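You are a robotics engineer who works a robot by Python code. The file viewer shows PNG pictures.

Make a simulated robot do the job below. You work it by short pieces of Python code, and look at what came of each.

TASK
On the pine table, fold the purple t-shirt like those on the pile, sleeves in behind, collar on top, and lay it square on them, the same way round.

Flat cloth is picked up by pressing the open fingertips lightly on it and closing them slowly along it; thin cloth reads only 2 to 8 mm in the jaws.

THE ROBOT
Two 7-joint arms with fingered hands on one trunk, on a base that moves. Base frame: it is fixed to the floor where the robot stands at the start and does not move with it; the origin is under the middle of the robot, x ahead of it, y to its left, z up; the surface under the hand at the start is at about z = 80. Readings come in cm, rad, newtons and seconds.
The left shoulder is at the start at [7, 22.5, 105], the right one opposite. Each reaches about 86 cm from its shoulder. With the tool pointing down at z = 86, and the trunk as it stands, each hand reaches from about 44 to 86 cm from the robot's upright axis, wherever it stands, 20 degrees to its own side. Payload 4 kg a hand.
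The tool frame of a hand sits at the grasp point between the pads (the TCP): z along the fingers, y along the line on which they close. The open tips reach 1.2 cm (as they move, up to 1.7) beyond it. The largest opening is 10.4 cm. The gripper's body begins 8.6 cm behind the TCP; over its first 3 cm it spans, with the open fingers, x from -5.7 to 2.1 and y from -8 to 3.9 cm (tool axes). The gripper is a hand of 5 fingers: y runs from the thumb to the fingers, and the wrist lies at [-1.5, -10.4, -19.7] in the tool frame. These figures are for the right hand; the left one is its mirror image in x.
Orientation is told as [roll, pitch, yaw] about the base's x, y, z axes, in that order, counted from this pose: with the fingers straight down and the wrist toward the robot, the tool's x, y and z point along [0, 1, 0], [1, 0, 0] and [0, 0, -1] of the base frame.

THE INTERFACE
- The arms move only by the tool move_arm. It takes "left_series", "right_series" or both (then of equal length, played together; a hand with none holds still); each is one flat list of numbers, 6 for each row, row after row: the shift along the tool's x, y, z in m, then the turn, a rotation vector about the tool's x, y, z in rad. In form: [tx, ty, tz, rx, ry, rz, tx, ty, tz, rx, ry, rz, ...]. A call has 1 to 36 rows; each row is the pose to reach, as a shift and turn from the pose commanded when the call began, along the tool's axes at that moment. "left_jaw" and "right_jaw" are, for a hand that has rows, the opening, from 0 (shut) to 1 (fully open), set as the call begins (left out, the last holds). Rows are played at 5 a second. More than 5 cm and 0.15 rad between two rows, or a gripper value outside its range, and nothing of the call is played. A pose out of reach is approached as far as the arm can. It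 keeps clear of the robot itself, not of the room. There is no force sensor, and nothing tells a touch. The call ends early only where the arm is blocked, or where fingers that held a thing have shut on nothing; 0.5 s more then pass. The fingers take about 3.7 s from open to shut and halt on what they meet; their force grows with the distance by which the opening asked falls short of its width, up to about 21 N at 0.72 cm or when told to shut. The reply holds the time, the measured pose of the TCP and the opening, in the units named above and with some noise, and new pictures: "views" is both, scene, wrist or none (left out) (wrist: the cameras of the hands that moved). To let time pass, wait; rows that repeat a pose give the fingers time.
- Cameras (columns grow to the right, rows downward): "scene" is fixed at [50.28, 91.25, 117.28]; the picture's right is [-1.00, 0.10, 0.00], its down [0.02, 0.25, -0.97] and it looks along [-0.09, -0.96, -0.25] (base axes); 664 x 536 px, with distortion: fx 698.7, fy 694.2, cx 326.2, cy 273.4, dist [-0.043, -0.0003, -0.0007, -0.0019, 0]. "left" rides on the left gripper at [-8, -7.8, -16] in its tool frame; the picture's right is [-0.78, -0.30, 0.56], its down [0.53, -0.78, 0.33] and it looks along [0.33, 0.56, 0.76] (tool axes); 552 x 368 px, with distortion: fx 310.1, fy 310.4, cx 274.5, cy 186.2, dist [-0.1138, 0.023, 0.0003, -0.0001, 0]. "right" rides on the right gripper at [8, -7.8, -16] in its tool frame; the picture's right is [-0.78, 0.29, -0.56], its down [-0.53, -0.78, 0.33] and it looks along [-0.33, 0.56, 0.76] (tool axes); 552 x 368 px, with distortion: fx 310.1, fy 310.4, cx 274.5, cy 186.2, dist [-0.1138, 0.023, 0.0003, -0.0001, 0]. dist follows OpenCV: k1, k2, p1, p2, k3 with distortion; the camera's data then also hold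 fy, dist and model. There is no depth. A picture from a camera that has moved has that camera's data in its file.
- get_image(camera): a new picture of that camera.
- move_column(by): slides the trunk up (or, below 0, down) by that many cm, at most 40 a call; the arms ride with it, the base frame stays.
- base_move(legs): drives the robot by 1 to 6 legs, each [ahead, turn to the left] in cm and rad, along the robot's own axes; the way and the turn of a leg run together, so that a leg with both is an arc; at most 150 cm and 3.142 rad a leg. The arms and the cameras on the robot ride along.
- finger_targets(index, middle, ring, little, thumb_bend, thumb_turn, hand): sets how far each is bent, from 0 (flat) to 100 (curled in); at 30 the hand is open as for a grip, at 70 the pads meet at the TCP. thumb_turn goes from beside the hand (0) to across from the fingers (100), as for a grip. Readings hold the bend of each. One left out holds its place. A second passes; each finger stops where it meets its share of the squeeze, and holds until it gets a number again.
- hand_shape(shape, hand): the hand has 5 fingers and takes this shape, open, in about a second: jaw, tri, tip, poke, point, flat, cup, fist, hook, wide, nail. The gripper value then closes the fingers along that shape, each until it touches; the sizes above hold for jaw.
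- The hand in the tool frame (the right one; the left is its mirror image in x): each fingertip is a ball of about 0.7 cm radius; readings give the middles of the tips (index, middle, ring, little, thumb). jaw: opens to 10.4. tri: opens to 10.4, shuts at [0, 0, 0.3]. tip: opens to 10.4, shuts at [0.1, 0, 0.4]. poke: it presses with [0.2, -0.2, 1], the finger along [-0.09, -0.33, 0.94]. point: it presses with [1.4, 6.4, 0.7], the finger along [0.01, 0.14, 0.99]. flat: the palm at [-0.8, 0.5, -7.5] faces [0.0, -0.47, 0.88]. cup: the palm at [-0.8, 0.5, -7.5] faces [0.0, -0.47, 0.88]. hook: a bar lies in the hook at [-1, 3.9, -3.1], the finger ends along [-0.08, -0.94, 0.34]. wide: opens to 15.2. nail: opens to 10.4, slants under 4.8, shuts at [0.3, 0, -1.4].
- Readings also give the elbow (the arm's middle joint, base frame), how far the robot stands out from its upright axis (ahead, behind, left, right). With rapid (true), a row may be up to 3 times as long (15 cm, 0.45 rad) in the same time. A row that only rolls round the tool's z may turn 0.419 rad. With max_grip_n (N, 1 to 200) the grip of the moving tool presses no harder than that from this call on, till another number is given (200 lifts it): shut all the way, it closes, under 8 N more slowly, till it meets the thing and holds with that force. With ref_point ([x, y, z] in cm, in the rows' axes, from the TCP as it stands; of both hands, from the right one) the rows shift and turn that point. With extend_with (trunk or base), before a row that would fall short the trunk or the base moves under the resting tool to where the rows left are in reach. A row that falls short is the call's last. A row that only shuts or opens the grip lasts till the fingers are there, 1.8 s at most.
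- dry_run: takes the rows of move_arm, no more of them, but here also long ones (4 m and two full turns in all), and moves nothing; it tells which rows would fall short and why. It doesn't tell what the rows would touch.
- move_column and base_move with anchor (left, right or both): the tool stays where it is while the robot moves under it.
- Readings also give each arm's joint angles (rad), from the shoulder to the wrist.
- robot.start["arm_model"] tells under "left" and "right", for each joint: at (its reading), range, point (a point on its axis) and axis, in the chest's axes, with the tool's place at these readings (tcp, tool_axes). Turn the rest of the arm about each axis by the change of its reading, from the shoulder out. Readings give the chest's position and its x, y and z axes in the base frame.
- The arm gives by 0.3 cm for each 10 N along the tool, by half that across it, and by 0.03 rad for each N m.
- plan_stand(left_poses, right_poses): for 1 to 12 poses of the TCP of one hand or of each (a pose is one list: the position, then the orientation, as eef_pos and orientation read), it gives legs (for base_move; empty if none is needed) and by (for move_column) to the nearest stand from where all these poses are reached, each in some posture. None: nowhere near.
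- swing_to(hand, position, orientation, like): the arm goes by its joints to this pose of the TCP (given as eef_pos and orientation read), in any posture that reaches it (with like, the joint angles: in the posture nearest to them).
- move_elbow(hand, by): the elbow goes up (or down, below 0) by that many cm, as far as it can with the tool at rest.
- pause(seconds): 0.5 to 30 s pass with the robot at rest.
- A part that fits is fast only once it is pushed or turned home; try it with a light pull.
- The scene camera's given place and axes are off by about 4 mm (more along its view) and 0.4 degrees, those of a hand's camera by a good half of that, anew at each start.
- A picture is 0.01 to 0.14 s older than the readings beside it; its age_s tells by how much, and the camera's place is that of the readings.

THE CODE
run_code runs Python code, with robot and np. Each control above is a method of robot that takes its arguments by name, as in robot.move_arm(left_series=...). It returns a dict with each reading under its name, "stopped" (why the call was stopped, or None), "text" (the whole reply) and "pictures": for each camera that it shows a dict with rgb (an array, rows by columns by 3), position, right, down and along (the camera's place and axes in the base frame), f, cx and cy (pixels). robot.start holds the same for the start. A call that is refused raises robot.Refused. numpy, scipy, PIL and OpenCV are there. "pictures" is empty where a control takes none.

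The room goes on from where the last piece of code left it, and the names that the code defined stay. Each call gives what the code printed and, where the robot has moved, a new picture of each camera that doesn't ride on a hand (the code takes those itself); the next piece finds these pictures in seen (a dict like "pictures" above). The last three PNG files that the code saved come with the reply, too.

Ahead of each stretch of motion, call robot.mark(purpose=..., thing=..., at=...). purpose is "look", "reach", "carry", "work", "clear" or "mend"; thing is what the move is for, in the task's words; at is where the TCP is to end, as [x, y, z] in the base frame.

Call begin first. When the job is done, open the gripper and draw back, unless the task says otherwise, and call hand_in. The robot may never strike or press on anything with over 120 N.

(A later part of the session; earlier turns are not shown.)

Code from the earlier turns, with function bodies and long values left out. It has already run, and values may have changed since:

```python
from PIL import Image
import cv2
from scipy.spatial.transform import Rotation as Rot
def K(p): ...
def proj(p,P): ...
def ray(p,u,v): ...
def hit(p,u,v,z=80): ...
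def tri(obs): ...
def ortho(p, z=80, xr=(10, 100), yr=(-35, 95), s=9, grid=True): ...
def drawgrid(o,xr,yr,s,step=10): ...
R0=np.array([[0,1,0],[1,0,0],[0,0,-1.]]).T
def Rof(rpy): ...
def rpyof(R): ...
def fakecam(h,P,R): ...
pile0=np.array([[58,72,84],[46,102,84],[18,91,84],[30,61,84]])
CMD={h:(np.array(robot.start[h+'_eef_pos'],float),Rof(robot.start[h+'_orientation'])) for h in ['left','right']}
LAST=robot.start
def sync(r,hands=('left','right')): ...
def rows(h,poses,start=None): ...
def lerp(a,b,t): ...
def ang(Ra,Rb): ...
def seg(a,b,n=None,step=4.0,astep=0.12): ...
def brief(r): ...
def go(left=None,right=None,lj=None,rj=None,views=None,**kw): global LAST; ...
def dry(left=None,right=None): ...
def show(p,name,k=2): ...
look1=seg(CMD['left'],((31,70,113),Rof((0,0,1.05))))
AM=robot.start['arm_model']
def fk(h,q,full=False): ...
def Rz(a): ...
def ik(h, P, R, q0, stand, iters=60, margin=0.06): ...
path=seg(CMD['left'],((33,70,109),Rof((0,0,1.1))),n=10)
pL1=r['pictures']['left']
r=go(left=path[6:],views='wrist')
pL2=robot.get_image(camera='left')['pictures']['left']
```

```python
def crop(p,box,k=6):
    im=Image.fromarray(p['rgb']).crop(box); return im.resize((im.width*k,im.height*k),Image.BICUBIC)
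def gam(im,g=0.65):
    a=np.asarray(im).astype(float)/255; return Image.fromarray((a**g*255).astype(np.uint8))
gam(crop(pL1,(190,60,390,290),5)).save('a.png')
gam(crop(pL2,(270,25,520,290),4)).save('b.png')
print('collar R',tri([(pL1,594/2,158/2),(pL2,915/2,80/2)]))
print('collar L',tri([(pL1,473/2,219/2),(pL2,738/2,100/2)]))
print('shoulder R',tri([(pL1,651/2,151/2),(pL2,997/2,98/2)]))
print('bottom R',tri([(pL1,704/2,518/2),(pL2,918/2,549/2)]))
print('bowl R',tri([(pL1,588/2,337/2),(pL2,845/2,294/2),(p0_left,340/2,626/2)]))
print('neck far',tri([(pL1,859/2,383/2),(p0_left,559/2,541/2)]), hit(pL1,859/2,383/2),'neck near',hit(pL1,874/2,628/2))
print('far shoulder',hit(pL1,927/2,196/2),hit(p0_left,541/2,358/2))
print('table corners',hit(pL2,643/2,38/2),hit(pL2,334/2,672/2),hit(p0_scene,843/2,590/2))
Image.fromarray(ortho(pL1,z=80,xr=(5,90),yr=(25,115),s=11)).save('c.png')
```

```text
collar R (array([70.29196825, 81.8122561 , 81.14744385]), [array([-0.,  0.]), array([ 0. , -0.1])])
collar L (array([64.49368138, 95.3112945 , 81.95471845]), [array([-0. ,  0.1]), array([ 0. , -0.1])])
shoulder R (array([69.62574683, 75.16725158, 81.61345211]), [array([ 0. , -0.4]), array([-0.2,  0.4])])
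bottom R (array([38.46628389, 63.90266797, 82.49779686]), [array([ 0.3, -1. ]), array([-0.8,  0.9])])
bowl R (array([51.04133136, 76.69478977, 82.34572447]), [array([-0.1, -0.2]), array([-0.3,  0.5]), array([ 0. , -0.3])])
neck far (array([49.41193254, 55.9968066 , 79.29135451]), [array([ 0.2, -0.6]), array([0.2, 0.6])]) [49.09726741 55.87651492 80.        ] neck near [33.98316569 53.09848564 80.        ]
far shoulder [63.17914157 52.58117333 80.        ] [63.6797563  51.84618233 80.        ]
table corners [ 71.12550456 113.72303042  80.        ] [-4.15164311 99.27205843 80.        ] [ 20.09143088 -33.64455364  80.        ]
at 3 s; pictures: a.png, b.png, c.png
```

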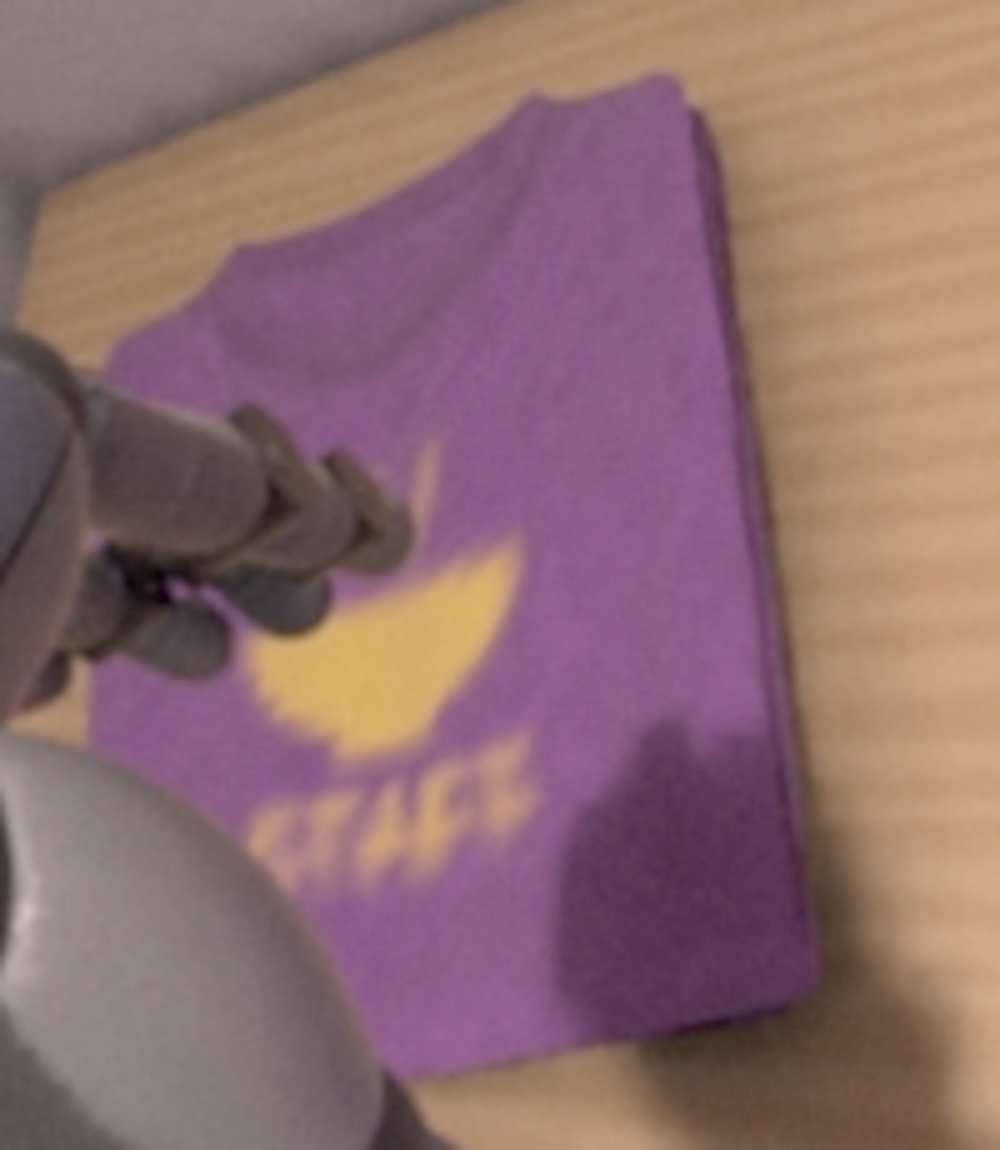

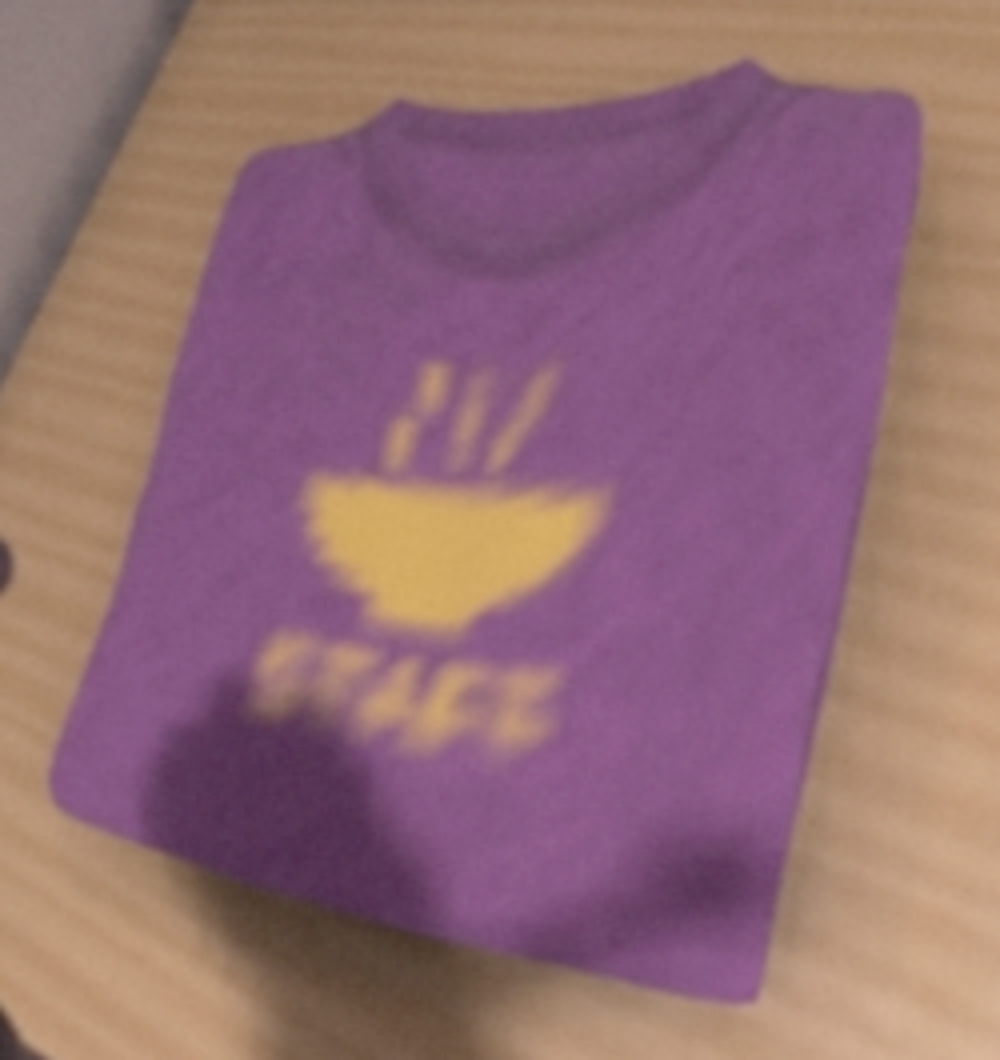

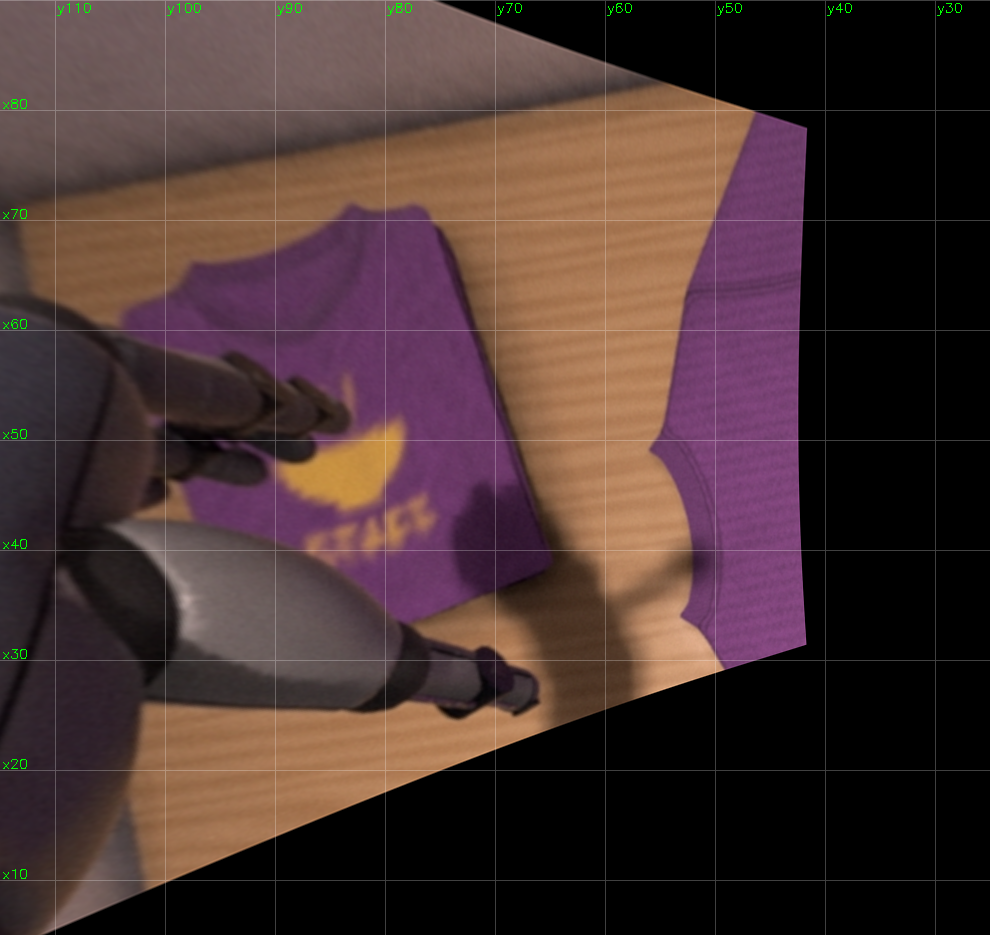

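```python
TH=np.radians(10.9); RT=Rz(TH)
def W(a,b,z=80.): return RT@np.array([a,b,z],float)
def T(P): return RT.T@np.asarray(P,float)
def orthoT(p,z=80,ar=(5,95),br=(-40,100),s=9,grid=True,step=10,frame=None):
    xs=np.arange(ar[1],ar[0],-1/s); ys=np.arange(br[1],br[0],-1/s)
    X,Y=np.meshgrid(xs,ys,indexing='ij')
    Q=np.stack([X.ravel(),Y.ravel(),np.full(X.size,z)],1)
    Q=Q@RT.T if frame is None else Q@frame[1].T+frame[0]
    uv=proj(p,Q).reshape(X.shape+(2,)).astype(np.float32)
    o=cv2.remap(p['rgb'],uv[...,0],uv[...,1],cv2.INTER_CUBIC)
    return drawgrid(o,ar,br,s,step) if grid else o
pS=robot.get_image(camera='scene')['pictures']['scene']
def hT(p,u,v,z=80): return T(hit(p,u,v,z))[:2].round(2)
print('hem far',hT(p0_right,469/2-.25,393/2-.25),hT(pS,70.3,350.2))
print('hem near',hT(pS,381.5,319))
print('armpit far',hT(p0_left,718/2-.25,139/2-.25),hT(pS,45.3,498.8),'near',hT(pS,514,428))
print('far sleeve',hT(p0_left,698/2-.25,97/2-.25),hT(p0_left,545/2-.25,168/2-.25),'near sleeve low',hT(pS,542,413))
print('neck',hT(pL1,859/2-.25,383/2-.25),hT(pL1,874/2-.25,628/2-.25),hT(p0_left,559/2-.25,541/2-.25))
print('trunk front/bottom',hit(pS,510,290,90), [ (pS['position']+ray(pS,u,v)*(y-91.25)/ray(pS,u,v)[1]).round(1) for u,v,y in [(509,285,0),(570,334,12),(570,334,0),(620,400,0)]])
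mos=orthoT(pS,grid=False)
for p in [p0_right,p0_left,pL1]:
    o=orthoT(p,grid=False); m=(mos.sum(2)==0); mos[m]=o[m]
Image.fromarray(drawgrid(mos,(5,95),(-40,100),9)).save('a.png')
FP=(np.array([49.4,82.4,0]),Rz(np.radians(19.5)))
Image.fromarray(orthoT(pL2,z=82.2,ar=(-25,25),br=(-22,22),s=18,step=5,frame=FP)).save('b.png')
Image.fromarray(orthoT(pL1,z=82.2,ar=(-25,25),br=(-22,22),s=18,step=5,frame=FP)).save('c.png')
```

```text
hem far [ 75.55 -24.67] [ 75.73 -24.35]
hem near [ 25.84 -25.34]
armpit far [76.08 16.61] [75.77 16.94] near [25.47 16.55]
far sleeve [81.18 14.68] [89.24 28.05] near sleeve low [20.17 14.11]
neck [58.82 45.61] [43.44 45.74] [58.9  45.32]
trunk front/bottom [14.99070672 -1.39907283 90.        ] [array([15.7,  0. , 91.2]), array([11.8, 12. , 87.9]), array([ 6. ,  0. , 83.5]), array([-3. , -0. , 72.5])]
at 3 s; pictures: a.png, b.png, c.png
```

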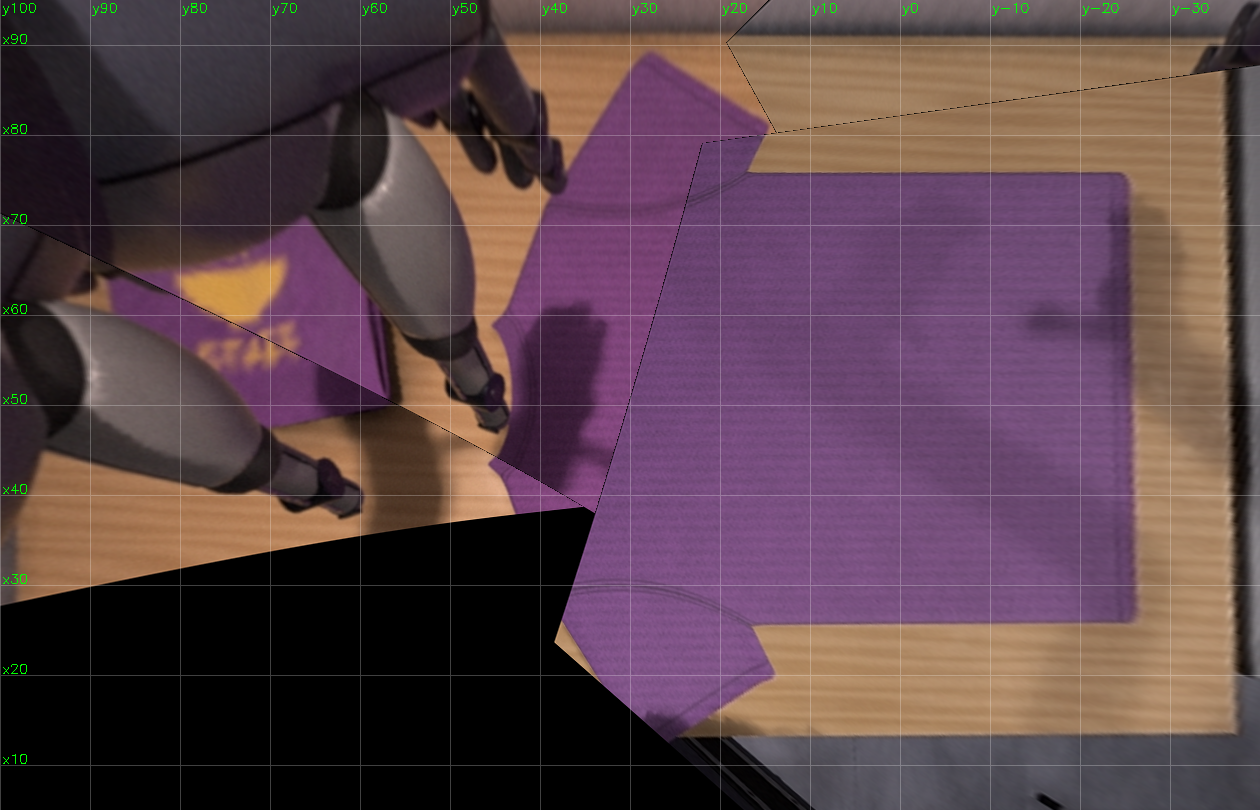

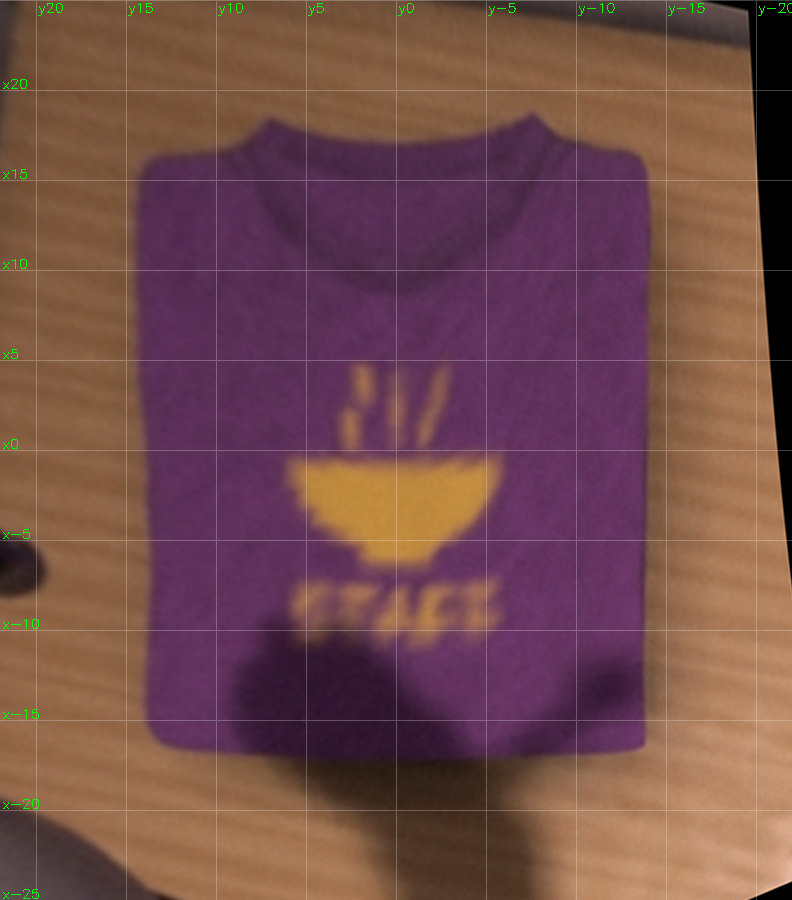

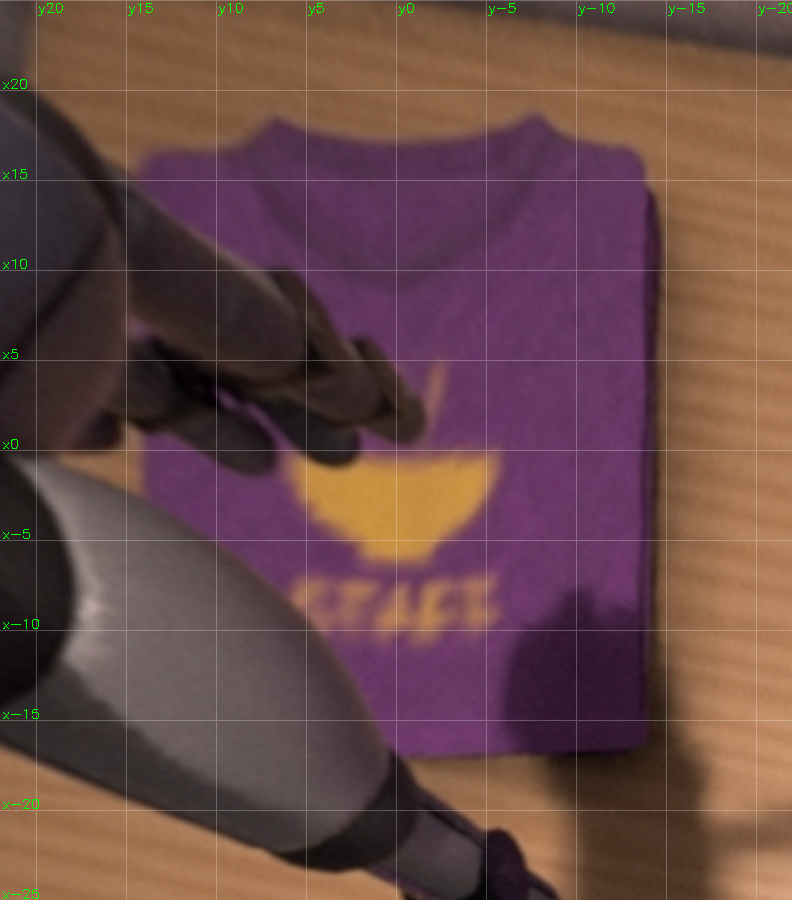

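```python
D=np.radians
def RTt(yaw=0,pitch=0,roll=0):
    # yaw in table frame (deg); pitch>0: fingers lean toward the tool's +y (away from the wrist)
    return Rz(TH+D(yaw))@Rot.from_euler('xy',[D(roll),-D(pitch)]).as_matrix()@R0
def arc(A,B,H,n,y0,y1,p0=0,p1=0,ex=1.5,ps=(0.3,0.9)):
    A=np.array(A,float);B=np.array(B,float);out=[]
    tt=np.linspace(0,np.pi,400); c=np.cos(tt); s=np.sin(tt)
    xs=0.5-0.5*np.sign(c)*np.abs(c)**(2/ex); zs=np.abs(s)**(2/ex)
    L=np.linalg.norm(B[:2]-A[:2]); d=np.r_[0,np.cumsum(np.hypot(np.diff(xs)*L,np.diff(zs)*H))]; d/=d[-1]
    for i in range(1,n+1):
        u=i/n; u=0.55*u+0.45*(0.5-0.5*np.cos(np.pi*u))
        x=np.interp(u,d,xs); z=np.interp(u,d,zs)
        P=A+(B-A)*x+[0,0,H*z]
        k=np.clip((u-ps[0])/(ps[1]-ps[0]),0,1)
        out.append((W(*P),RTt(y0+(y1-y0)*u,p0+(p1-p0)*k)))
    return out
def evalpath(h,poses,q0,stand,verbose=False):
    q=q0;we=0;wm=9;els=[]
    for P,R in poses:
        q,e,ea,mg,el=ik(h,P,R,q,stand); we=max(we,e+30*ea); wm=min(wm,mg); els.append(T(el))
        if verbose: print(T(P).round(1),q.round(2),round(e,2),round(ea,3),T(el).round())
    els=np.array(els)
    return q,round(we,2),round(wm,2),els.min(0).round(),els.max(0).round()
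gL=(W(84.5,24.8,81.3),RTt(-31)); gR=(W(72.5,-22,81.3),RTt(0))
fL=arc((84.5,24.8,81.3),(45,24.8,82.5),18,16,-31,25,0,15); fR=arc((72.5,-22,81.3),(57,-22,82.5),7,16,0,0,0,15)
for st in [(5,0,0,105),(8,0,0,115),(10,0,0,120),(12,0,0,125),(11,1,.19,115),(14,1.5,.19,122)]:
    print(st)
    for h,g,f in [('left',gL,fL),('right',gR,fR)]:
        q=LAST[h+'_joint angles']; s0=(Rz(st[2])@(CMD[h][0]-[0,0,105])+[st[0],st[1],st[3]],Rz(st[2])@CMD[h][1])
        a=evalpath(h,seg(s0,g),q,st); b=evalpath(h,f,a[0],st)
        print('  ',h,a[0].round(2),a[1:3],b[0].round(2),b[1:])
```

```text
(5, 0, 0, 105)
   left [-1.09  2.51  0.38  1.08  2.8  -0.46 -0.64] (np.float64(5.81), np.float64(0.06)) [-0.72  2.49  0.19  2.45  0.76 -1.22  2.49] (np.float64(12.16), np.float64(0.06), array([ 21.,  34., 116.]), array([ 44.,  46., 131.]))
   right [ 1.55  0.38 -1.66  1.22 -2.01  0.98 -2.33] (np.float64(0.01), np.float64(0.47)) [ 1.55  0.79 -1.76  2.12 -2.6   1.14 -1.7 ] (np.float64(0.01), np.float64(0.26), array([ 28., -51., 104.]), array([ 36., -41., 109.]))
(8, 0, 0, 115)
   left [-1.09  2.51  0.2   1.32  2.8  -0.17 -0.88] (np.float64(16.33), np.float64(0.06)) [-1.09  2.51 -0.04  2.45  0.19 -1.33  2.94] (np.float64(9.8), np.float64(0.06), array([ 28.,  34., 123.]), array([ 47.,  48., 137.]))
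   right [ 1.41  0.4  -1.76  1.29 -2.2   0.86 -2.14] (np.float64(0.01), np.float64(0.46)) [ 1.73  0.66 -2.27  2.09 -2.8   1.04 -1.28] (np.float64(5.36), np.float64(0.06), array([ 31., -51., 110.]), array([ 38., -42., 118.]))
(10, 0, 0, 120)
   left [-1.09  2.46  0.22  1.43  2.8  -0.1  -0.65] (np.float64(12.06), np.float64(0.06)) [-0.66  0.83 -0.32  2.45 -0.56 -1.4   1.53] (np.float64(9.91), np.float64(0.06), array([ 13.,  34., 101.]), array([ 48.,  50., 137.]))
   right [ 1.34  0.41 -1.81  1.31 -2.32  0.81 -2.03] (np.float64(0.01), np.float64(0.46)) [ 1.78  0.33 -2.51  2.04 -2.8   1.06 -0.92] (np.float64(10.24), np.float64(0.06), array([ 33., -50., 113.]), array([ 41., -41., 127.]))
(12, 0, 0, 125)
   left [-1.09  2.51  0.04  1.5   1.44  0.18  0.77] (np.float64(13.59), np.float64(0.06)) [-0.76  0.79 -0.33  2.39 -0.66 -1.31  1.61] (np.float64(11.17), np.float64(0.06), array([ 13.,  33., 107.]), array([ 51.,  51., 136.]))
   right [ 1.26  0.4  -1.84  1.3  -2.44  0.76 -1.93] (np.float64(0.01), np.float64(0.42)) [ 1.66  0.26 -2.51  1.97 -2.8   1.12 -0.89] (np.float64(7.64), np.float64(0.06), array([ 36., -49., 115.]), array([ 45., -39., 129.]))
(11, 1, 0.19, 115)
   left [-1.09  2.51  0.42  1.45  2.68 -0.16 -0.63] (np.float64(13.55), np.float64(0.06)) [-1.09  2.51  0.21  2.45  0.29 -1.29  2.68] (np.float64(11.56), np.float64(0.06), array([ 30.,  40., 125.]), array([ 43.,  48., 135.]))
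   right [ 1.41  0.78 -1.77  1.66 -2.35  0.94 -1.94] (np.float64(0.01), np.float64(0.44)) [ 1.53  1.07 -2.04  2.31 -2.8   1.18 -1.48] (np.float64(5.74), np.float64(0.06), array([ 35., -52., 111.]), array([ 42., -46., 114.]))
(14, 1.5, 0.19, 122)
   left [-1.09  2.51  0.32  1.57  0.47  0.04  1.59] (np.float64(15.76), np.float64(0.06)) [-1.09  2.51 -0.    2.45  0.07 -1.17  2.82] (np.float64(14.76), np.float64(0.06), array([ 37.,  40., 132.]), array([ 46.,  47., 142.]))
   right [ 1.27  0.78 -1.81  1.66 -2.55  0.88 -1.79] (np.float64(0.01), np.float64(0.32)) [ 1.71  0.57 -2.51  2.23 -2.8   1.3  -0.92] (np.float64(9.51), np.float64(0.06), array([ 39., -51., 115.]), array([ 49., -40., 126.]))
at 3 s; pictures: none, as the robot has not moved
```

```python
def curstand():
    x,y,h=LAST['robot x, y, heading']; c=LAST['chest position']; return (c[0],c[1],np.arctan2(LAST['chest axes'][0][1],LAST['chest axes'][0][0]),c[2])
def shiftposes(poses,st):
    c=curstand(); Rd=Rz(c[2]-st[2])
    return [(Rd@(np.asarray(P)-[st[0],st[1],st[3]])+[c[0],c[1],c[3]],Rd@R) for P,R in poses]
def dry_at(st,left=None,right=None):
    a={}
    if left is not None: a['left_series']=rows('left',shiftposes(left,st))
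    if right is not None: a['right_series']=rows('right',shiftposes(right,st))
    r=robot.dry_run(**a)
    return '\n'.join(l for l in r['text'].split('\n') if 'fingertips' not in l)
def up(p,dz): return (p[0]+[0,0,dz],p[1])
for st in [(5,0,0,105),(7,0,0,112),(8,0,0,118),(11,0,0,125)]:
  for pit in [0,15]:
    fL=arc((84.5,24.8,81.3),(45,24.8,82.5),18,16,-31,25,0,pit); fR=arc((72.5,-22,81.3),(57,-22,82.5),7,16,0,0,0,pit)
    print(st,pit,dry_at(st,[up(gL,10),gL]+fL,[up(gR,10),gR]+fR))
```

```text
(5, 0, 0, 105) 0 left hand would fall short: row 2, 3, 15, 16, 17, 18 (row 2: joint 1, 2 at its end (1 is at the shoulder); short by 8.9 cm and 0.0 rad; the last pose is in reach with the trunk moved by 15.0 cm; with extend_with the robot looks for a place from which the rows are in reach)
(5, 0, 0, 105) 15 left hand would fall short: row 2, 3, 14, 15, 16, 17, 18 (row 2: joint 1, 2 at its end (1 is at the shoulder); short by 8.9 cm and 0.0 rad; the last pose is in reach with the trunk moved by 15.0 cm; with extend_with the robot looks for a place from which the rows are in reach)
(7, 0, 0, 112) 0 left hand would fall short: row 1, 2, 3, 4, 14, 15, 16, 17, 18 (row 1: joint 1, 5 at its end (1 is at the shoulder); short by 0.4 cm and 0.017 rad; the last pose is in reach with the trunk moved by 10.0 cm; with extend_with the robot looks for a place from which the rows are in reach)
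(7, 0, 0, 112) 15 left hand would fall short: row 1, 2, 3, 4, 13, 14, 15, 16, 17, 18 (row 1: joint 1, 5 at its end (1 is at the shoulder); short by 0.4 cm and 0.017 rad; the last pose is in reach with the trunk moved by 10.0 cm; with extend_with the robot looks for a place from which the rows are in reach)
(8, 0, 0, 118) 0 left hand would fall short: row 1, 2, 3, 4, 14, 15, 16, 17, 18 (row 1: joint 1, 5 at its end (1 is at the shoulder); short by 2.5 cm and 0.07 rad; the last pose is in reach with the trunk moved by 5.0 cm; with extend_with the robot looks for a place from which the rows are in reach)
(8, 0, 0, 118) 15 left hand would fall short: row 1, 2, 3, 4, 13, 14, 15, 16, 17, 18 (row 1: joint 1, 5 at its end (1 is at the shoulder); short by 2.5 cm and 0.07 rad; the last pose is in reach with the trunk moved by 5.0 cm; with extend_with the robot looks for a place from which the rows are in reach)
right hand would fall short: row 15, 16, 17, 18 (row 15: joint 5 at its end (1 is at the shoulder); short by 0.4 cm and 0.017 rad; another posture of the arm reaches the last pose; with extend_with the robot looks for a place from which the rows are in reach)
(11, 0, 0, 125) 0 left hand would fall short: row 14, 15, 16 (row 14: joint 4 at its end (1 is at the shoulder); short by 1.8 cm and 0.035 rad; another posture of the arm reaches the last pose; with extend_with the robot looks for a place from which the rows are in reach)
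(11, 0, 0, 125) 15 left hand would fall short: row 13, 14, 15, 16, 17 (row 13: joint 4 at its end (1 is at the shoulder); short by 2.5 cm and 0.052 rad; another posture of the arm reaches the last pose; with extend_with the robot looks for a place from which the rows are in reach)
right hand would fall short: row 13, 14, 15, 16, 17, 18 (row 13: joint 5 at its end (1 is at the shoulder); short by 1.1 cm and 0.017 rad; another posture of the arm reaches the last pose; with extend_with the robot looks for a place from which the rows are in reach)
at 3 s; pictures: scene
```

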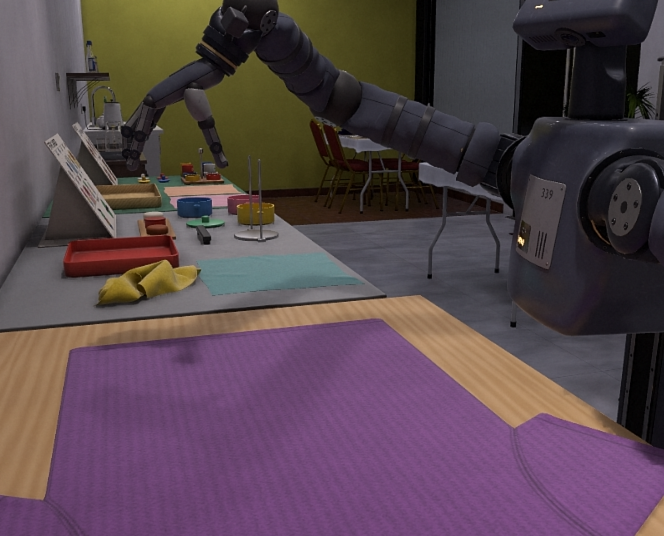

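```python
np.set_printoptions(suppress=True,linewidth=160)
Z={}
for h in ['left','right']:
    P,R,pts,axs=fk(h,np.zeros(7),True); print(h,P.round(2),R.round(3).tolist(),'\n',pts.round(2).tolist(),'\n',axs.round(3).tolist())
    Z[h]=(P,R,pts,axs)
```

```text
left [  3.47  20.99 -86.05] [[0.0, 0.799, -0.602], [1.0, -0.0, 0.0], [0.0, -0.602, -0.799]] 
 [[6.98, 15.48, 0.01], [6.98, 22.48, 0.01], [6.98, 22.48, -9.89], [8.98, 22.48, -33.0], [6.99, 22.49, -42.93], [6.99, 22.49, -64.0], [6.99, 22.49, -69.5]] 
 [[0.0, -1.0, -0.0], [1.0, 0.0, 0.0], [-0.0, -0.0, 1.0], [0.0, -1.0, -0.0], [-0.0, -0.0, 1.0], [-0.0, -1.0, -0.0], [-0.0, 0.0, 1.0]]
right [  3.47 -20.99 -86.03] [[0.0, 0.799, -0.602], [1.0, 0.0, 0.0], [0.0, -0.602, -0.799]] 
 [[6.98, -15.52, 0.01], [6.97, -22.52, 0.01], [6.98, -22.51, -9.9], [8.98, -22.5, -32.99], [6.98, -22.51, -42.91], [6.99, -22.5, -63.99], [6.99, -22.5, -69.49]] 
 [[0.0, -1.0, -0.0], [-1.0, 0.0, -0.0], [0.0, 0.0, -1.0], [-0.0, -1.0, -0.0], [0.0, 0.0, -1.0], [-0.0, -1.0, -0.0], [0.0, 0.0, -1.0]]
at 3 s; pictures: none, as the robot has not moved
```

```python
def wrap(a): return (a+np.pi)%(2*np.pi)-np.pi
NS=72
def allik(h,P,R,st):
    sg=1 if h=='left' else -1
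    P0,Rt0,pts,axs=Z[h]; S=pts[1]; Wc0=pts[5]
    Rb=Rz(st[2]); Pc=Rb.T@(np.asarray(P,float)-[st[0],st[1],st[3]]); Rc=Rb.T@R
    Rall=Rc@Rt0.T; Wc=Pc+Rall@(Wc0-P0); v=Wc-S; d=np.linalg.norm(v)
    e0=np.array([2,0,-33.]); f0=np.array([-2,0,-31.]); l1=np.linalg.norm(e0); l2=np.linalg.norm(f0)
    c=(d*d-l1*l1-l2*l2)/(2*l1*l2)
    if abs(c)>1: return None
    q4=np.arccos(c)+np.arctan2(2,33)+np.arctan2(2,31)
    R4=Rot.from_rotvec([0,-q4,0]).as_matrix(); w0=e0+R4@f0
    def fr(a,b):
        a=a/np.linalg.norm(a); b=b-a*(a@b); b/=np.linalg.norm(b); return np.array([a,b,np.cross(a,b)]).T
    ref=np.array([-0.05,0,-1.])
    Rs0=fr(v,ref)@fr(w0,e0).T
    ph=np.arange(NS)*2*np.pi/NS
    Rs=Rot.from_rotvec(np.outer(sg*ph,v/d)).as_matrix()@Rs0
    a=Rot.from_matrix(Rs).as_euler('YXZ'); q1=-a[:,0]; q2=sg*a[:,1]; q3=sg*a[:,2]
    q1=np.where(q1<-2.2,q1+2*np.pi,q1)
    Rw=np.transpose(Rs@R4,(0,2,1))@Rall
    b=Rot.from_matrix(Rw).as_euler('ZYZ'); out=[]
    for br in (1,-1):
        if br==1: q5,q6,q7=sg*wrap(b[:,0]+np.pi),b[:,1],sg*wrap(b[:,2]+np.pi)
        else: q5,q6,q7=sg*b[:,0],-b[:,1],sg*b[:,2]
        out.append(np.stack([q1,q2,q3,np.full(NS,q4),q5,q6,q7],1))
    Q=np.array(out); rg=np.array(AM[h]['range'])
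    mg=np.minimum(Q-rg[:,0],rg[:,1]-Q).min(2); mg=np.minimum(mg,(63.9-d)/15)
    el=(Rs@e0+S)@Rb.T+[st[0],st[1],st[3]]
    return Q,mg,el,d
import warnings; warnings.filterwarnings('ignore')
def bestpath(h,poses,st,br=None,elmin=92,bmax=92,dq=0.6):
    sols=[allik(h,P,R,st) for P,R in poses]
    if any(s is None for s in sols): return -9,None,None
    best=(-9,None,None)
    for b in ([0,1] if br is None else [br]):
        def m(s): 
            e=s[2]@RT; return np.minimum(np.minimum(s[1][b],(e[:,2]-elmin)/15),(bmax-e[:,1])/15)
        V=m(sols[0]); C=-V*0.0; back=[]
        for k in range(1,len(sols)):
            dist=np.abs(sols[k][0][b][:,None]-sols[k-1][0][b][None]).max(2)
            M=np.where(dist<dq,np.minimum(V,0.45)[None]-0.003*dist**2,-9); j=M.argmax(1); back.append(j)
            V=np.minimum(M.max(1),m(sols[k]))
        i=V.argmax(); val=V[i]; idx=[i]
        for j in back[::-1]: idx.append(j[idx[-1]])
        idx=idx[::-1]
        if val>best[0]: best=(val,np.array([s[0][b][i] for s,i in zip(sols,idx)]),np.array([T(s[2][i]) for s,i in zip(sols,idx)]))
    return best
for h in ['left','right']:
    s=allik(h,*CMD[h],curstand()); d=np.abs(s[0]-LAST[h+'_joint angles']).max(2); i=np.unravel_index(d.argmin(),d.shape); print(h,i,s[0][i].round(2),LAST[h+'_joint angles'],s[2][i].round(1))
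for st in [(5,0,0,105),(6,0,0,112),(8,0,0,118),(10,0,0,122),(12,0,0,127)]:
  for pit in [0,15]:
    fL=arc((84.5,24.8,81.3),(45,24.8,82.5),18,16,-31,25,0,pit); fR=arc((72.5,-22,81.3),(57,-22,82.5),7,16,0,0,0,pit)
    print(st,pit)
    for h,ps in [('left',[up(gL,10),gL]+fL),('right',[up(gR,10),gR]+fR)]:
        for b in (0,1):
            v,Q,E=bestpath(h,ps,st,b)
            if v>-0.1: print('   ',h,b,round(v,2),Q[1].round(2),Q[-1].round(2),E[1].round(),E[-1].round())
```

```text
Traceback (most recent call last):
  File "code12", line 51, in <module>
    s=allik(h,*CMD[h],curstand()); d=np.abs(s[0]-LAST[h+'_joint angles']).max(2); i=np.unravel_index(d.argmin(),d.shape); print(h,i,s[0][i].round(2),LAST[h+'_joint angles'],s[2][i].round(1))
                                                                                                                                                                             ~~~~^^^
IndexError: index 8 is out of bounds for axis 1 with size 3
at 3 s; pictures: none, as the robot has not moved
```

```python
for h in ['left','right']:
    s=allik(h,*CMD[h],curstand()); d=np.abs(s[0]-LAST[h+'_joint angles']).max(2); i=np.unravel_index(d.argmin(),d.shape); print(h,i,s[0][i].round(2),LAST[h+'_joint angles'],s[2][i[1]].round(1))
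for st in [(5,0,0,105),(6,0,0,112),(8,0,0,118),(10,0,0,122),(12,0,0,127)]:
  for pit in [0,15]:
    fL=arc((84.5,24.8,81.3),(45,24.8,82.5),18,16,-31,25,0,pit); fR=arc((72.5,-22,81.3),(57,-22,82.5),7,16,0,0,0,pit)
    print(st,pit)
    for h,ps in [('left',[up(gL,10),gL]+fL),('right',[up(gR,10),gR]+fR)]:
        for b in (0,1):
            v,Q,E=bestpath(h,ps,st,b)
            if v>-0.1: print('   ',h,b,round(v,2),Q[1].round(2),Q[-1].round(2),E[1].round(),E[-1].round())
```

```text
left (np.int64(1), np.int64(8)) [ 0.14  1.51  0.79  1.49  0.83 -1.98  0.55] [0.154, 1.504, 0.782, 1.492, 0.819, -1.988, 0.541] [  8.5  55.5 104.4]
right (np.int64(0), np.int64(18)) [ 1.94  0.34 -1.38  1.38 -1.84  1.61 -2.13] [1.936, 0.335, -1.374, 1.379, -1.85, 1.618, -2.129] [ 36.5 -31.5 116.7]
(5, 0, 0, 105) 0
    right 0 0.45 [ 1.5   0.38 -1.58  1.22 -2.06  1.02 -2.36] [ 1.5   0.72 -1.58  1.95 -2.22  1.24 -1.99] [ 36. -41. 103.] [ 29. -49. 103.]
    right 1 0.45 [ 1.5   0.38 -1.58  1.22  1.08 -1.02  0.79] [ 1.5   0.72 -1.58  1.95  0.92 -1.24  1.15] [ 36. -41. 103.] [ 29. -49. 103.]
(5, 0, 0, 105) 15
    right 0 0.27 [ 1.65  0.36 -1.85  1.22 -1.9   0.88 -2.28] [ 1.81  0.72 -2.07  2.12 -2.59  1.03 -1.49] [ 37. -40. 107.] [ 29. -49. 110.]
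    right 1 0.39 [ 1.45  0.38 -1.48  1.22  1.02 -1.07  0.76] [ 1.32  0.79 -1.49  2.12  0.51 -1.23  1.28] [ 36. -41. 101.] [ 27. -51.  99.]
(6, 0, 0, 112) 0
    right 0 0.45 [ 1.38  0.38 -1.6   1.22 -2.18  0.94 -2.29] [ 1.36  0.72 -1.63  1.95 -2.4   1.17 -1.92] [ 37. -41. 106.] [ 30. -49. 106.]
    right 1 0.45 [ 1.28  0.38 -1.42  1.22  0.87 -1.02  0.78] [ 1.18  0.71 -1.4   1.95  0.69 -1.27  1.1 ] [ 36. -40. 103.] [ 29. -49. 102.]
(6, 0, 0, 112) 15
    right 0 0.05 [ 1.63  0.32 -2.06  1.22 -1.94  0.71 -2.12] [ 1.56  0.72 -2.01  2.08 -2.81  1.07 -1.46] [ 38. -39. 113.] [ 30. -50. 111.]
    right 1 0.43 [ 1.28  0.38 -1.42  1.22  0.87 -1.02  0.78] [ 1.06  0.78 -1.43  2.08  0.3  -1.19  1.27] [ 36. -40. 103.] [ 26. -50. 100.]
(8, 0, 0, 118) 0
    left 1 -0.09 [ 0.93  0.59 -0.53  0.75  1.1  -1.   -0.58] [-0.5   0.52  0.07  2.55 -0.01 -1.6   0.93] [ 45.  32. 103.] [10. 38. 92.]
    right 0 0.34 [ 1.53  0.32 -2.08  1.24 -2.11  0.66 -1.97] [ 1.65  0.59 -2.19  1.94 -2.52  0.91 -1.48] [ 40. -40. 116.] [ 35. -47. 119.]
    right 1 0.45 [ 1.23  0.39 -1.54  1.24  0.8  -0.91  0.9 ] [ 1.14  0.72 -1.56  1.94  0.56 -1.16  1.23] [ 37. -41. 108.] [ 30. -49. 107.]
(8, 0, 0, 118) 15
    right 1 0.45 [ 1.23  0.39 -1.54  1.24  0.8  -0.91  0.9 ] [ 0.84  0.76 -1.37  2.05  0.11 -1.14  1.27] [ 37. -41. 108.] [ 25. -50. 101.]
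(10, 0, 0, 122) 0
    left 1 -0.06 [ 0.8   0.57 -0.39  0.8   1.02 -0.98 -0.61] [-0.62  0.3   0.12  2.49 -0.12 -1.39  0.77] [ 45.  32. 104.] [ 6. 32. 95.]
    right 0 0.2 [ 1.46  0.33 -2.1   1.27 -2.25  0.65 -1.85] [ 1.48  0.61 -2.13  1.94 -2.66  0.96 -1.47] [ 42. -40. 118.] [ 36. -48. 118.]
    right 1 0.45 [ 1.21  0.4  -1.65  1.27  0.74 -0.84  1.03] [ 1.15  0.71 -1.71  1.94  0.45 -1.1   1.37] [ 39. -42. 111.] [ 32. -50. 111.]
(10, 0, 0, 122) 15
    right 1 0.45 [ 0.89  0.34 -1.11  1.27  0.51 -1.03  0.71] [ 0.48  0.69 -1.08  2.02 -0.03 -1.1   1.08] [ 35. -39. 103.] [ 22. -47.  99.]
(12, 0, 0, 127) 0
    left 1 -0.0 [ 0.73  0.58 -0.45  0.77  1.1  -0.87 -0.66] [-0.71  0.15  0.15  2.37 -0.19 -1.15  0.7 ] [ 46.  32. 107.] [  4.  27. 101.]
    right 0 0.05 [ 1.37  0.31 -2.13  1.24 -2.41  0.62 -1.72] [ 1.36  0.59 -2.16  1.89 -2.81  0.96 -1.38] [ 43. -40. 120.] [ 38. -48. 120.]
    right 1 0.45 [ 0.86  0.36 -1.22  1.24  0.47 -0.92  0.81] [ 0.61  0.66 -1.21  1.89  0.25 -1.16  1.05] [ 36. -40. 107.] [ 27. -47. 105.]
(12, 0, 0, 127) 15
    left 1 -0.03 [ 0.79  0.66 -0.73  0.77  1.31 -0.77 -0.61] [-0.45  1.05 -0.76  2.32 -0.61 -1.48  1.92] [ 46.  33. 109.] [ 22.  47. 111.]
    right 1 0.45 [ 0.58  0.15 -0.64  1.24  0.21 -1.04  0.4 ] [ 0.18  0.56 -0.84  1.95 -0.17 -0.97  0.91] [ 33. -33. 100.] [ 18. -43.  99.]
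at 3 s; pictures: none, as the robot has not moved
```

```python
def ST(a,b,hd,z): p=W(a,b); return (p[0],p[1],TH+D(hd),z)
def rate(st,L,Rr):
    vl=bestpath('left',L,st,1); vr0=bestpath('right',Rr,st,0); vr1=bestpath('right',Rr,st,1)
    return round(vl[0],2),round(vr0[0],2),round(vr1[0],2)
L1=[(W(83.6,24.5,91),RTt(-31)),(W(83.6,24.5,81.6),RTt(-31))]+arc((81.85,25.55,81.2),(47.75,25.55,82.5),15,10,-31,20)
R1=[(W(72.6,-22.5,91),RTt(0)),(W(72.6,-22.5,81.6),RTt(0))]+arc((70.6,-22.5,81.2),(59,-22.5,82.5),6,10,0,0)
print('stage1')
for a0,z in [(3,112),(5,118),(7,118),(7,122),(9,122),(9,126),(11,128),(13,132)]:
    print(a0,z,[ (hd,rate(ST(a0+(0 if hd<0 else 3),-1,hd,z),L1,R1)) for hd in (-10.9,0)])
L2=[(W(18,24.5,91),RTt(31)),(W(18,24.5,81.6),RTt(31))]+arc((19.75,25.55,81.2),(53.85,25.55,82.5),15,10,31,-20)
R2=[(W(29,-22.5,91),RTt(0)),(W(29,-22.5,81.6),RTt(0))]+arc((31,-22.5,81.2),(42.6,-22.5,82.5),6,10,0,0)
print('stage2')
for a0,z in [(-24,118),(-22,122),(-24,122),(-20,126),(-22,126),(-18,130),(-16,134)]:
    print(a0,z,[ (hd,rate(ST(a0+(0 if hd<0 else 3),4,hd,z),L2,R2)) for hd in (-10.9,0)])
```

```text
stage1
3 112 [(-10.9, (np.float64(0.04), np.float64(0.42), np.float64(0.42))), (0, (np.float64(-0.01), np.float64(0.45), np.float64(0.45)))]
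5 118 [(-10.9, (np.float64(0.08), np.float64(0.44), np.float64(0.45))), (0, (np.float64(0.03), np.float64(0.28), np.float64(0.45)))]
7 118 [(-10.9, (np.float64(0.02), np.float64(0.4), np.float64(0.45))), (0, (np.float64(0.05), np.float64(0.24), np.float64(0.4)))]
7 122 [(-10.9, (np.float64(0.1), np.float64(0.31), np.float64(0.45))), (0, (np.float64(0.08), np.float64(0.14), np.float64(0.45)))]
9 122 [(-10.9, (np.float64(0.05), np.float64(0.26), np.float64(0.45))), (0, (np.float64(0.07), np.float64(0.1), np.float64(0.41)))]
9 126 [(-10.9, (np.float64(0.13), np.float64(0.17), np.float64(0.45))), (0, (np.float64(0.1), np.float64(0.01), np.float64(0.45)))]
11 128 [(-10.9, (np.float64(0.13), np.float64(0.09), np.float64(0.45))), (0, (np.float64(0.14), np.float64(-0.08), np.float64(0.45)))]
13 132 [(-10.9, (np.float64(0.18), np.float64(-0.04), np.float64(0.45))), (0, (np.float64(0.16), np.float64(-0.2), np.float64(0.45)))]
stage2
-24 118 [(-10.9, (np.float64(-0.03), np.float64(0.42), np.float64(0.45))), (0, (np.float64(0.02), np.float64(0.27), np.float64(0.36)))]
-22 122 [(-10.9, (np.float64(-0.03), np.float64(0.28), np.float64(0.45))), (0, (np.float64(0.01), np.float64(0.14), np.float64(0.33)))]
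-24 122 [(-10.9, (np.float64(0.02), np.float64(0.33), np.float64(0.44))), (0, (np.float64(0.07), np.float64(0.18), np.float64(0.4)))]
-20 126 [(-10.9, (np.float64(-0.01), np.float64(0.15), np.float64(0.45))), (0, (np.float64(0.03), np.float64(0.02), np.float64(0.32)))]
-22 126 [(-10.9, (np.float64(0.04), np.float64(0.2), np.float64(0.45))), (0, (np.float64(0.08), np.float64(0.05), np.float64(0.39)))]
-18 130 [(-10.9, (np.float64(0.04), np.float64(0.04), np.float64(0.45))), (0, (np.float64(0.08), np.float64(-0.08), np.float64(0.34)))]
-16 134 [(-10.9, (np.float64(0.12), np.float64(-0.07), np.float64(0.45))), (0, (np.float64(0.15), np.float64(-0.12), np.float64(0.37)))]
at 3 s; pictures: none, as the robot has not moved
```

```python
import itertools,time
t0=time.time()
def stage3(yl0,yl1,yr0,yr1,farleft=True):
    af,an=(61.5,40) if farleft else (40,61.5)
    L=[(W(af,-22,91),RTt(yl0)),(W(af,-22,81.6),RTt(yl0))]+arc((af,-20,81.2),(af,38,83),26,10,yl0,yl1)
    Rr=[(W(an,-22,91),RTt(yr0)),(W(an,-22,81.6),RTt(yr0))]+arc((an,-20,81.2),(an,38,83),26,10,yr0,yr1)
    return L,Rr
for name,ys in [('L-90 R+90',(-90,-90,90,90)),('L-90 R-90',(-90,-90,-90,-90))]:
    L,Rr=stage3(*ys); res=[]
    for a0,b0,hd,z in itertools.product((0,8),(5,15,25),(-20,-40,-60),(122,)):
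        v=rate(ST(a0,b0,hd,z),L,Rr); res.append((min(v[0],max(v[1:])),a0,b0,hd,z,[float(x) for x in v]))
    res.sort(reverse=True); print(name); [print('  ',x) for x in res[:5]]
print(time.time()-t0)
```

```text
L-90 R+90
   (np.float64(-0.29), 8, 15, -40, 122, [0.32, -0.29, -0.29])
   (np.float64(-0.36), 8, 5, -20, 122, [0.41, -0.36, -0.36])
   (np.float64(-0.48), 8, 15, -60, 122, [0.24, -0.48, -0.48])
   (np.float64(-0.68), 0, 15, -40, 122, [0.13, -0.68, -0.68])
   (-9, 8, 25, -20, 122, [-9.0, 0.16, 0.3])
L-90 R-90
   (-9, 8, 25, -20, 122, [-9.0, -0.35, -0.37])
   (-9, 8, 25, -40, 122, [-9.0, -0.63, -0.63])
   (-9, 8, 25, -60, 122, [0.3, -9.0, -9.0])
   (-9, 8, 15, -20, 122, [-9.0, -9.0, -9.0])
   (-9, 8, 15, -40, 122, [0.32, -9.0, -9.0])
0.8312389850616455
at 3 s; pictures: none, as the robot has not moved
```

```python
for st in [(7,0,0,122),(8,0,0,124),(6.5,0,0,120),(9,0,0,126)]:
  for y1 in (0,20):
    L1=[(W(83.6,24.5,91),RTt(-31)),(W(83.6,24.5,81.6),RTt(-31))]+arc((81.85,25.55,81.2),(47.75,25.55,82.5),15,14,-31,y1)
    R1=[(W(72.6,-22.5,91),RTt(0)),(W(72.6,-22.5,81.6),RTt(0))]+arc((70.6,-22.5,81.2),(59,-22.5,82.5),6,14,0,0)
    print(st,y1,dry_at(st,L1,R1))
```

```text
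(7, 0, 0, 122) 0 every row is in reach
(7, 0, 0, 122) 20 every row is in reach
(8, 0, 0, 124) 0 every row is in reach
(8, 0, 0, 124) 20 every row is in reach
(6.5, 0, 0, 120) 0 every row is in reach
(6.5, 0, 0, 120) 20 every row is in reach
(9, 0, 0, 126) 0 every row is in reach
(9, 0, 0, 126) 20 every row is in reach
at 3 s; pictures: scene
```

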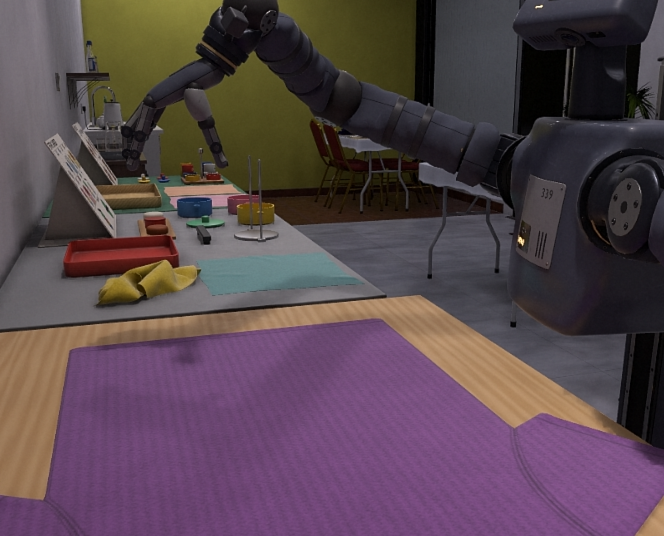

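```python
robot.mark(purpose='reach',thing='far sleeve and far hem corner of the purple t-shirt',at=[float(x) for x in W(83.6,24.5,81.6)])
r=robot.move_column(by=16); LAST=r; sync(r); brief(r)
r=robot.base_move(legs=[[7,0]]); LAST=r; sync(r); brief(r); print(r['stands out'])
pL3=robot.get_image(camera='left')['pictures']['left']; pR3=robot.get_image(camera='right')['pictures']['right']
show(pL3,'a.png'); show(pR3,'b.png')
Image.fromarray(orthoT(pL3,z=82.2,ar=(-25,25),br=(-22,22),s=18,step=5,frame=FP)).save('c.png')
```

```text
t 5.7 stopped None
  left [33.07, 70.07, 124.88] [-0.002, -0.002, 1.098] w 10.37 q [0.127, 1.501, 0.803, 1.494, 0.82, -1.983, 0.545] elb [8.5, 55.5, 120.3] | err [0. 0. 0.]
  right [60.98, -4.78, 124.34] [0.0, 0.002, -0.002] w 10.37 q [1.934, 0.339, -1.377, 1.384, -1.85, 1.616, -2.128] elb [36.6, -31.6, 132.6] | err [0. 0. 0.]
  base [0.2, -0.22, -0.001] chest [0.05, 0.04, 120.98]
t 7.3 stopped None
  left [40.4, 69.9, 124.88] [0.0, 0.0, 1.094] w 10.37 q [0.127, 1.501, 0.805, 1.496, 0.82, -1.986, 0.545] elb [15.7, 55.5, 120.3] | err [0. 0. 0.]
  right [68.03, -4.97, 124.32] [0.0, 0.004, -0.005] w 10.37 q [1.934, 0.337, -1.375, 1.382, -1.85, 1.616, -2.128] elb [43.5, -31.7, 132.6] | err [0. 0. 0.]
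  base [6.84, -0.15, -0.005] chest [7.11, 0.02, 120.97]
[69.0, 27.0, 78.0, 39.0]
at 7 s; pictures: scene, a.png, b.png, c.png
```

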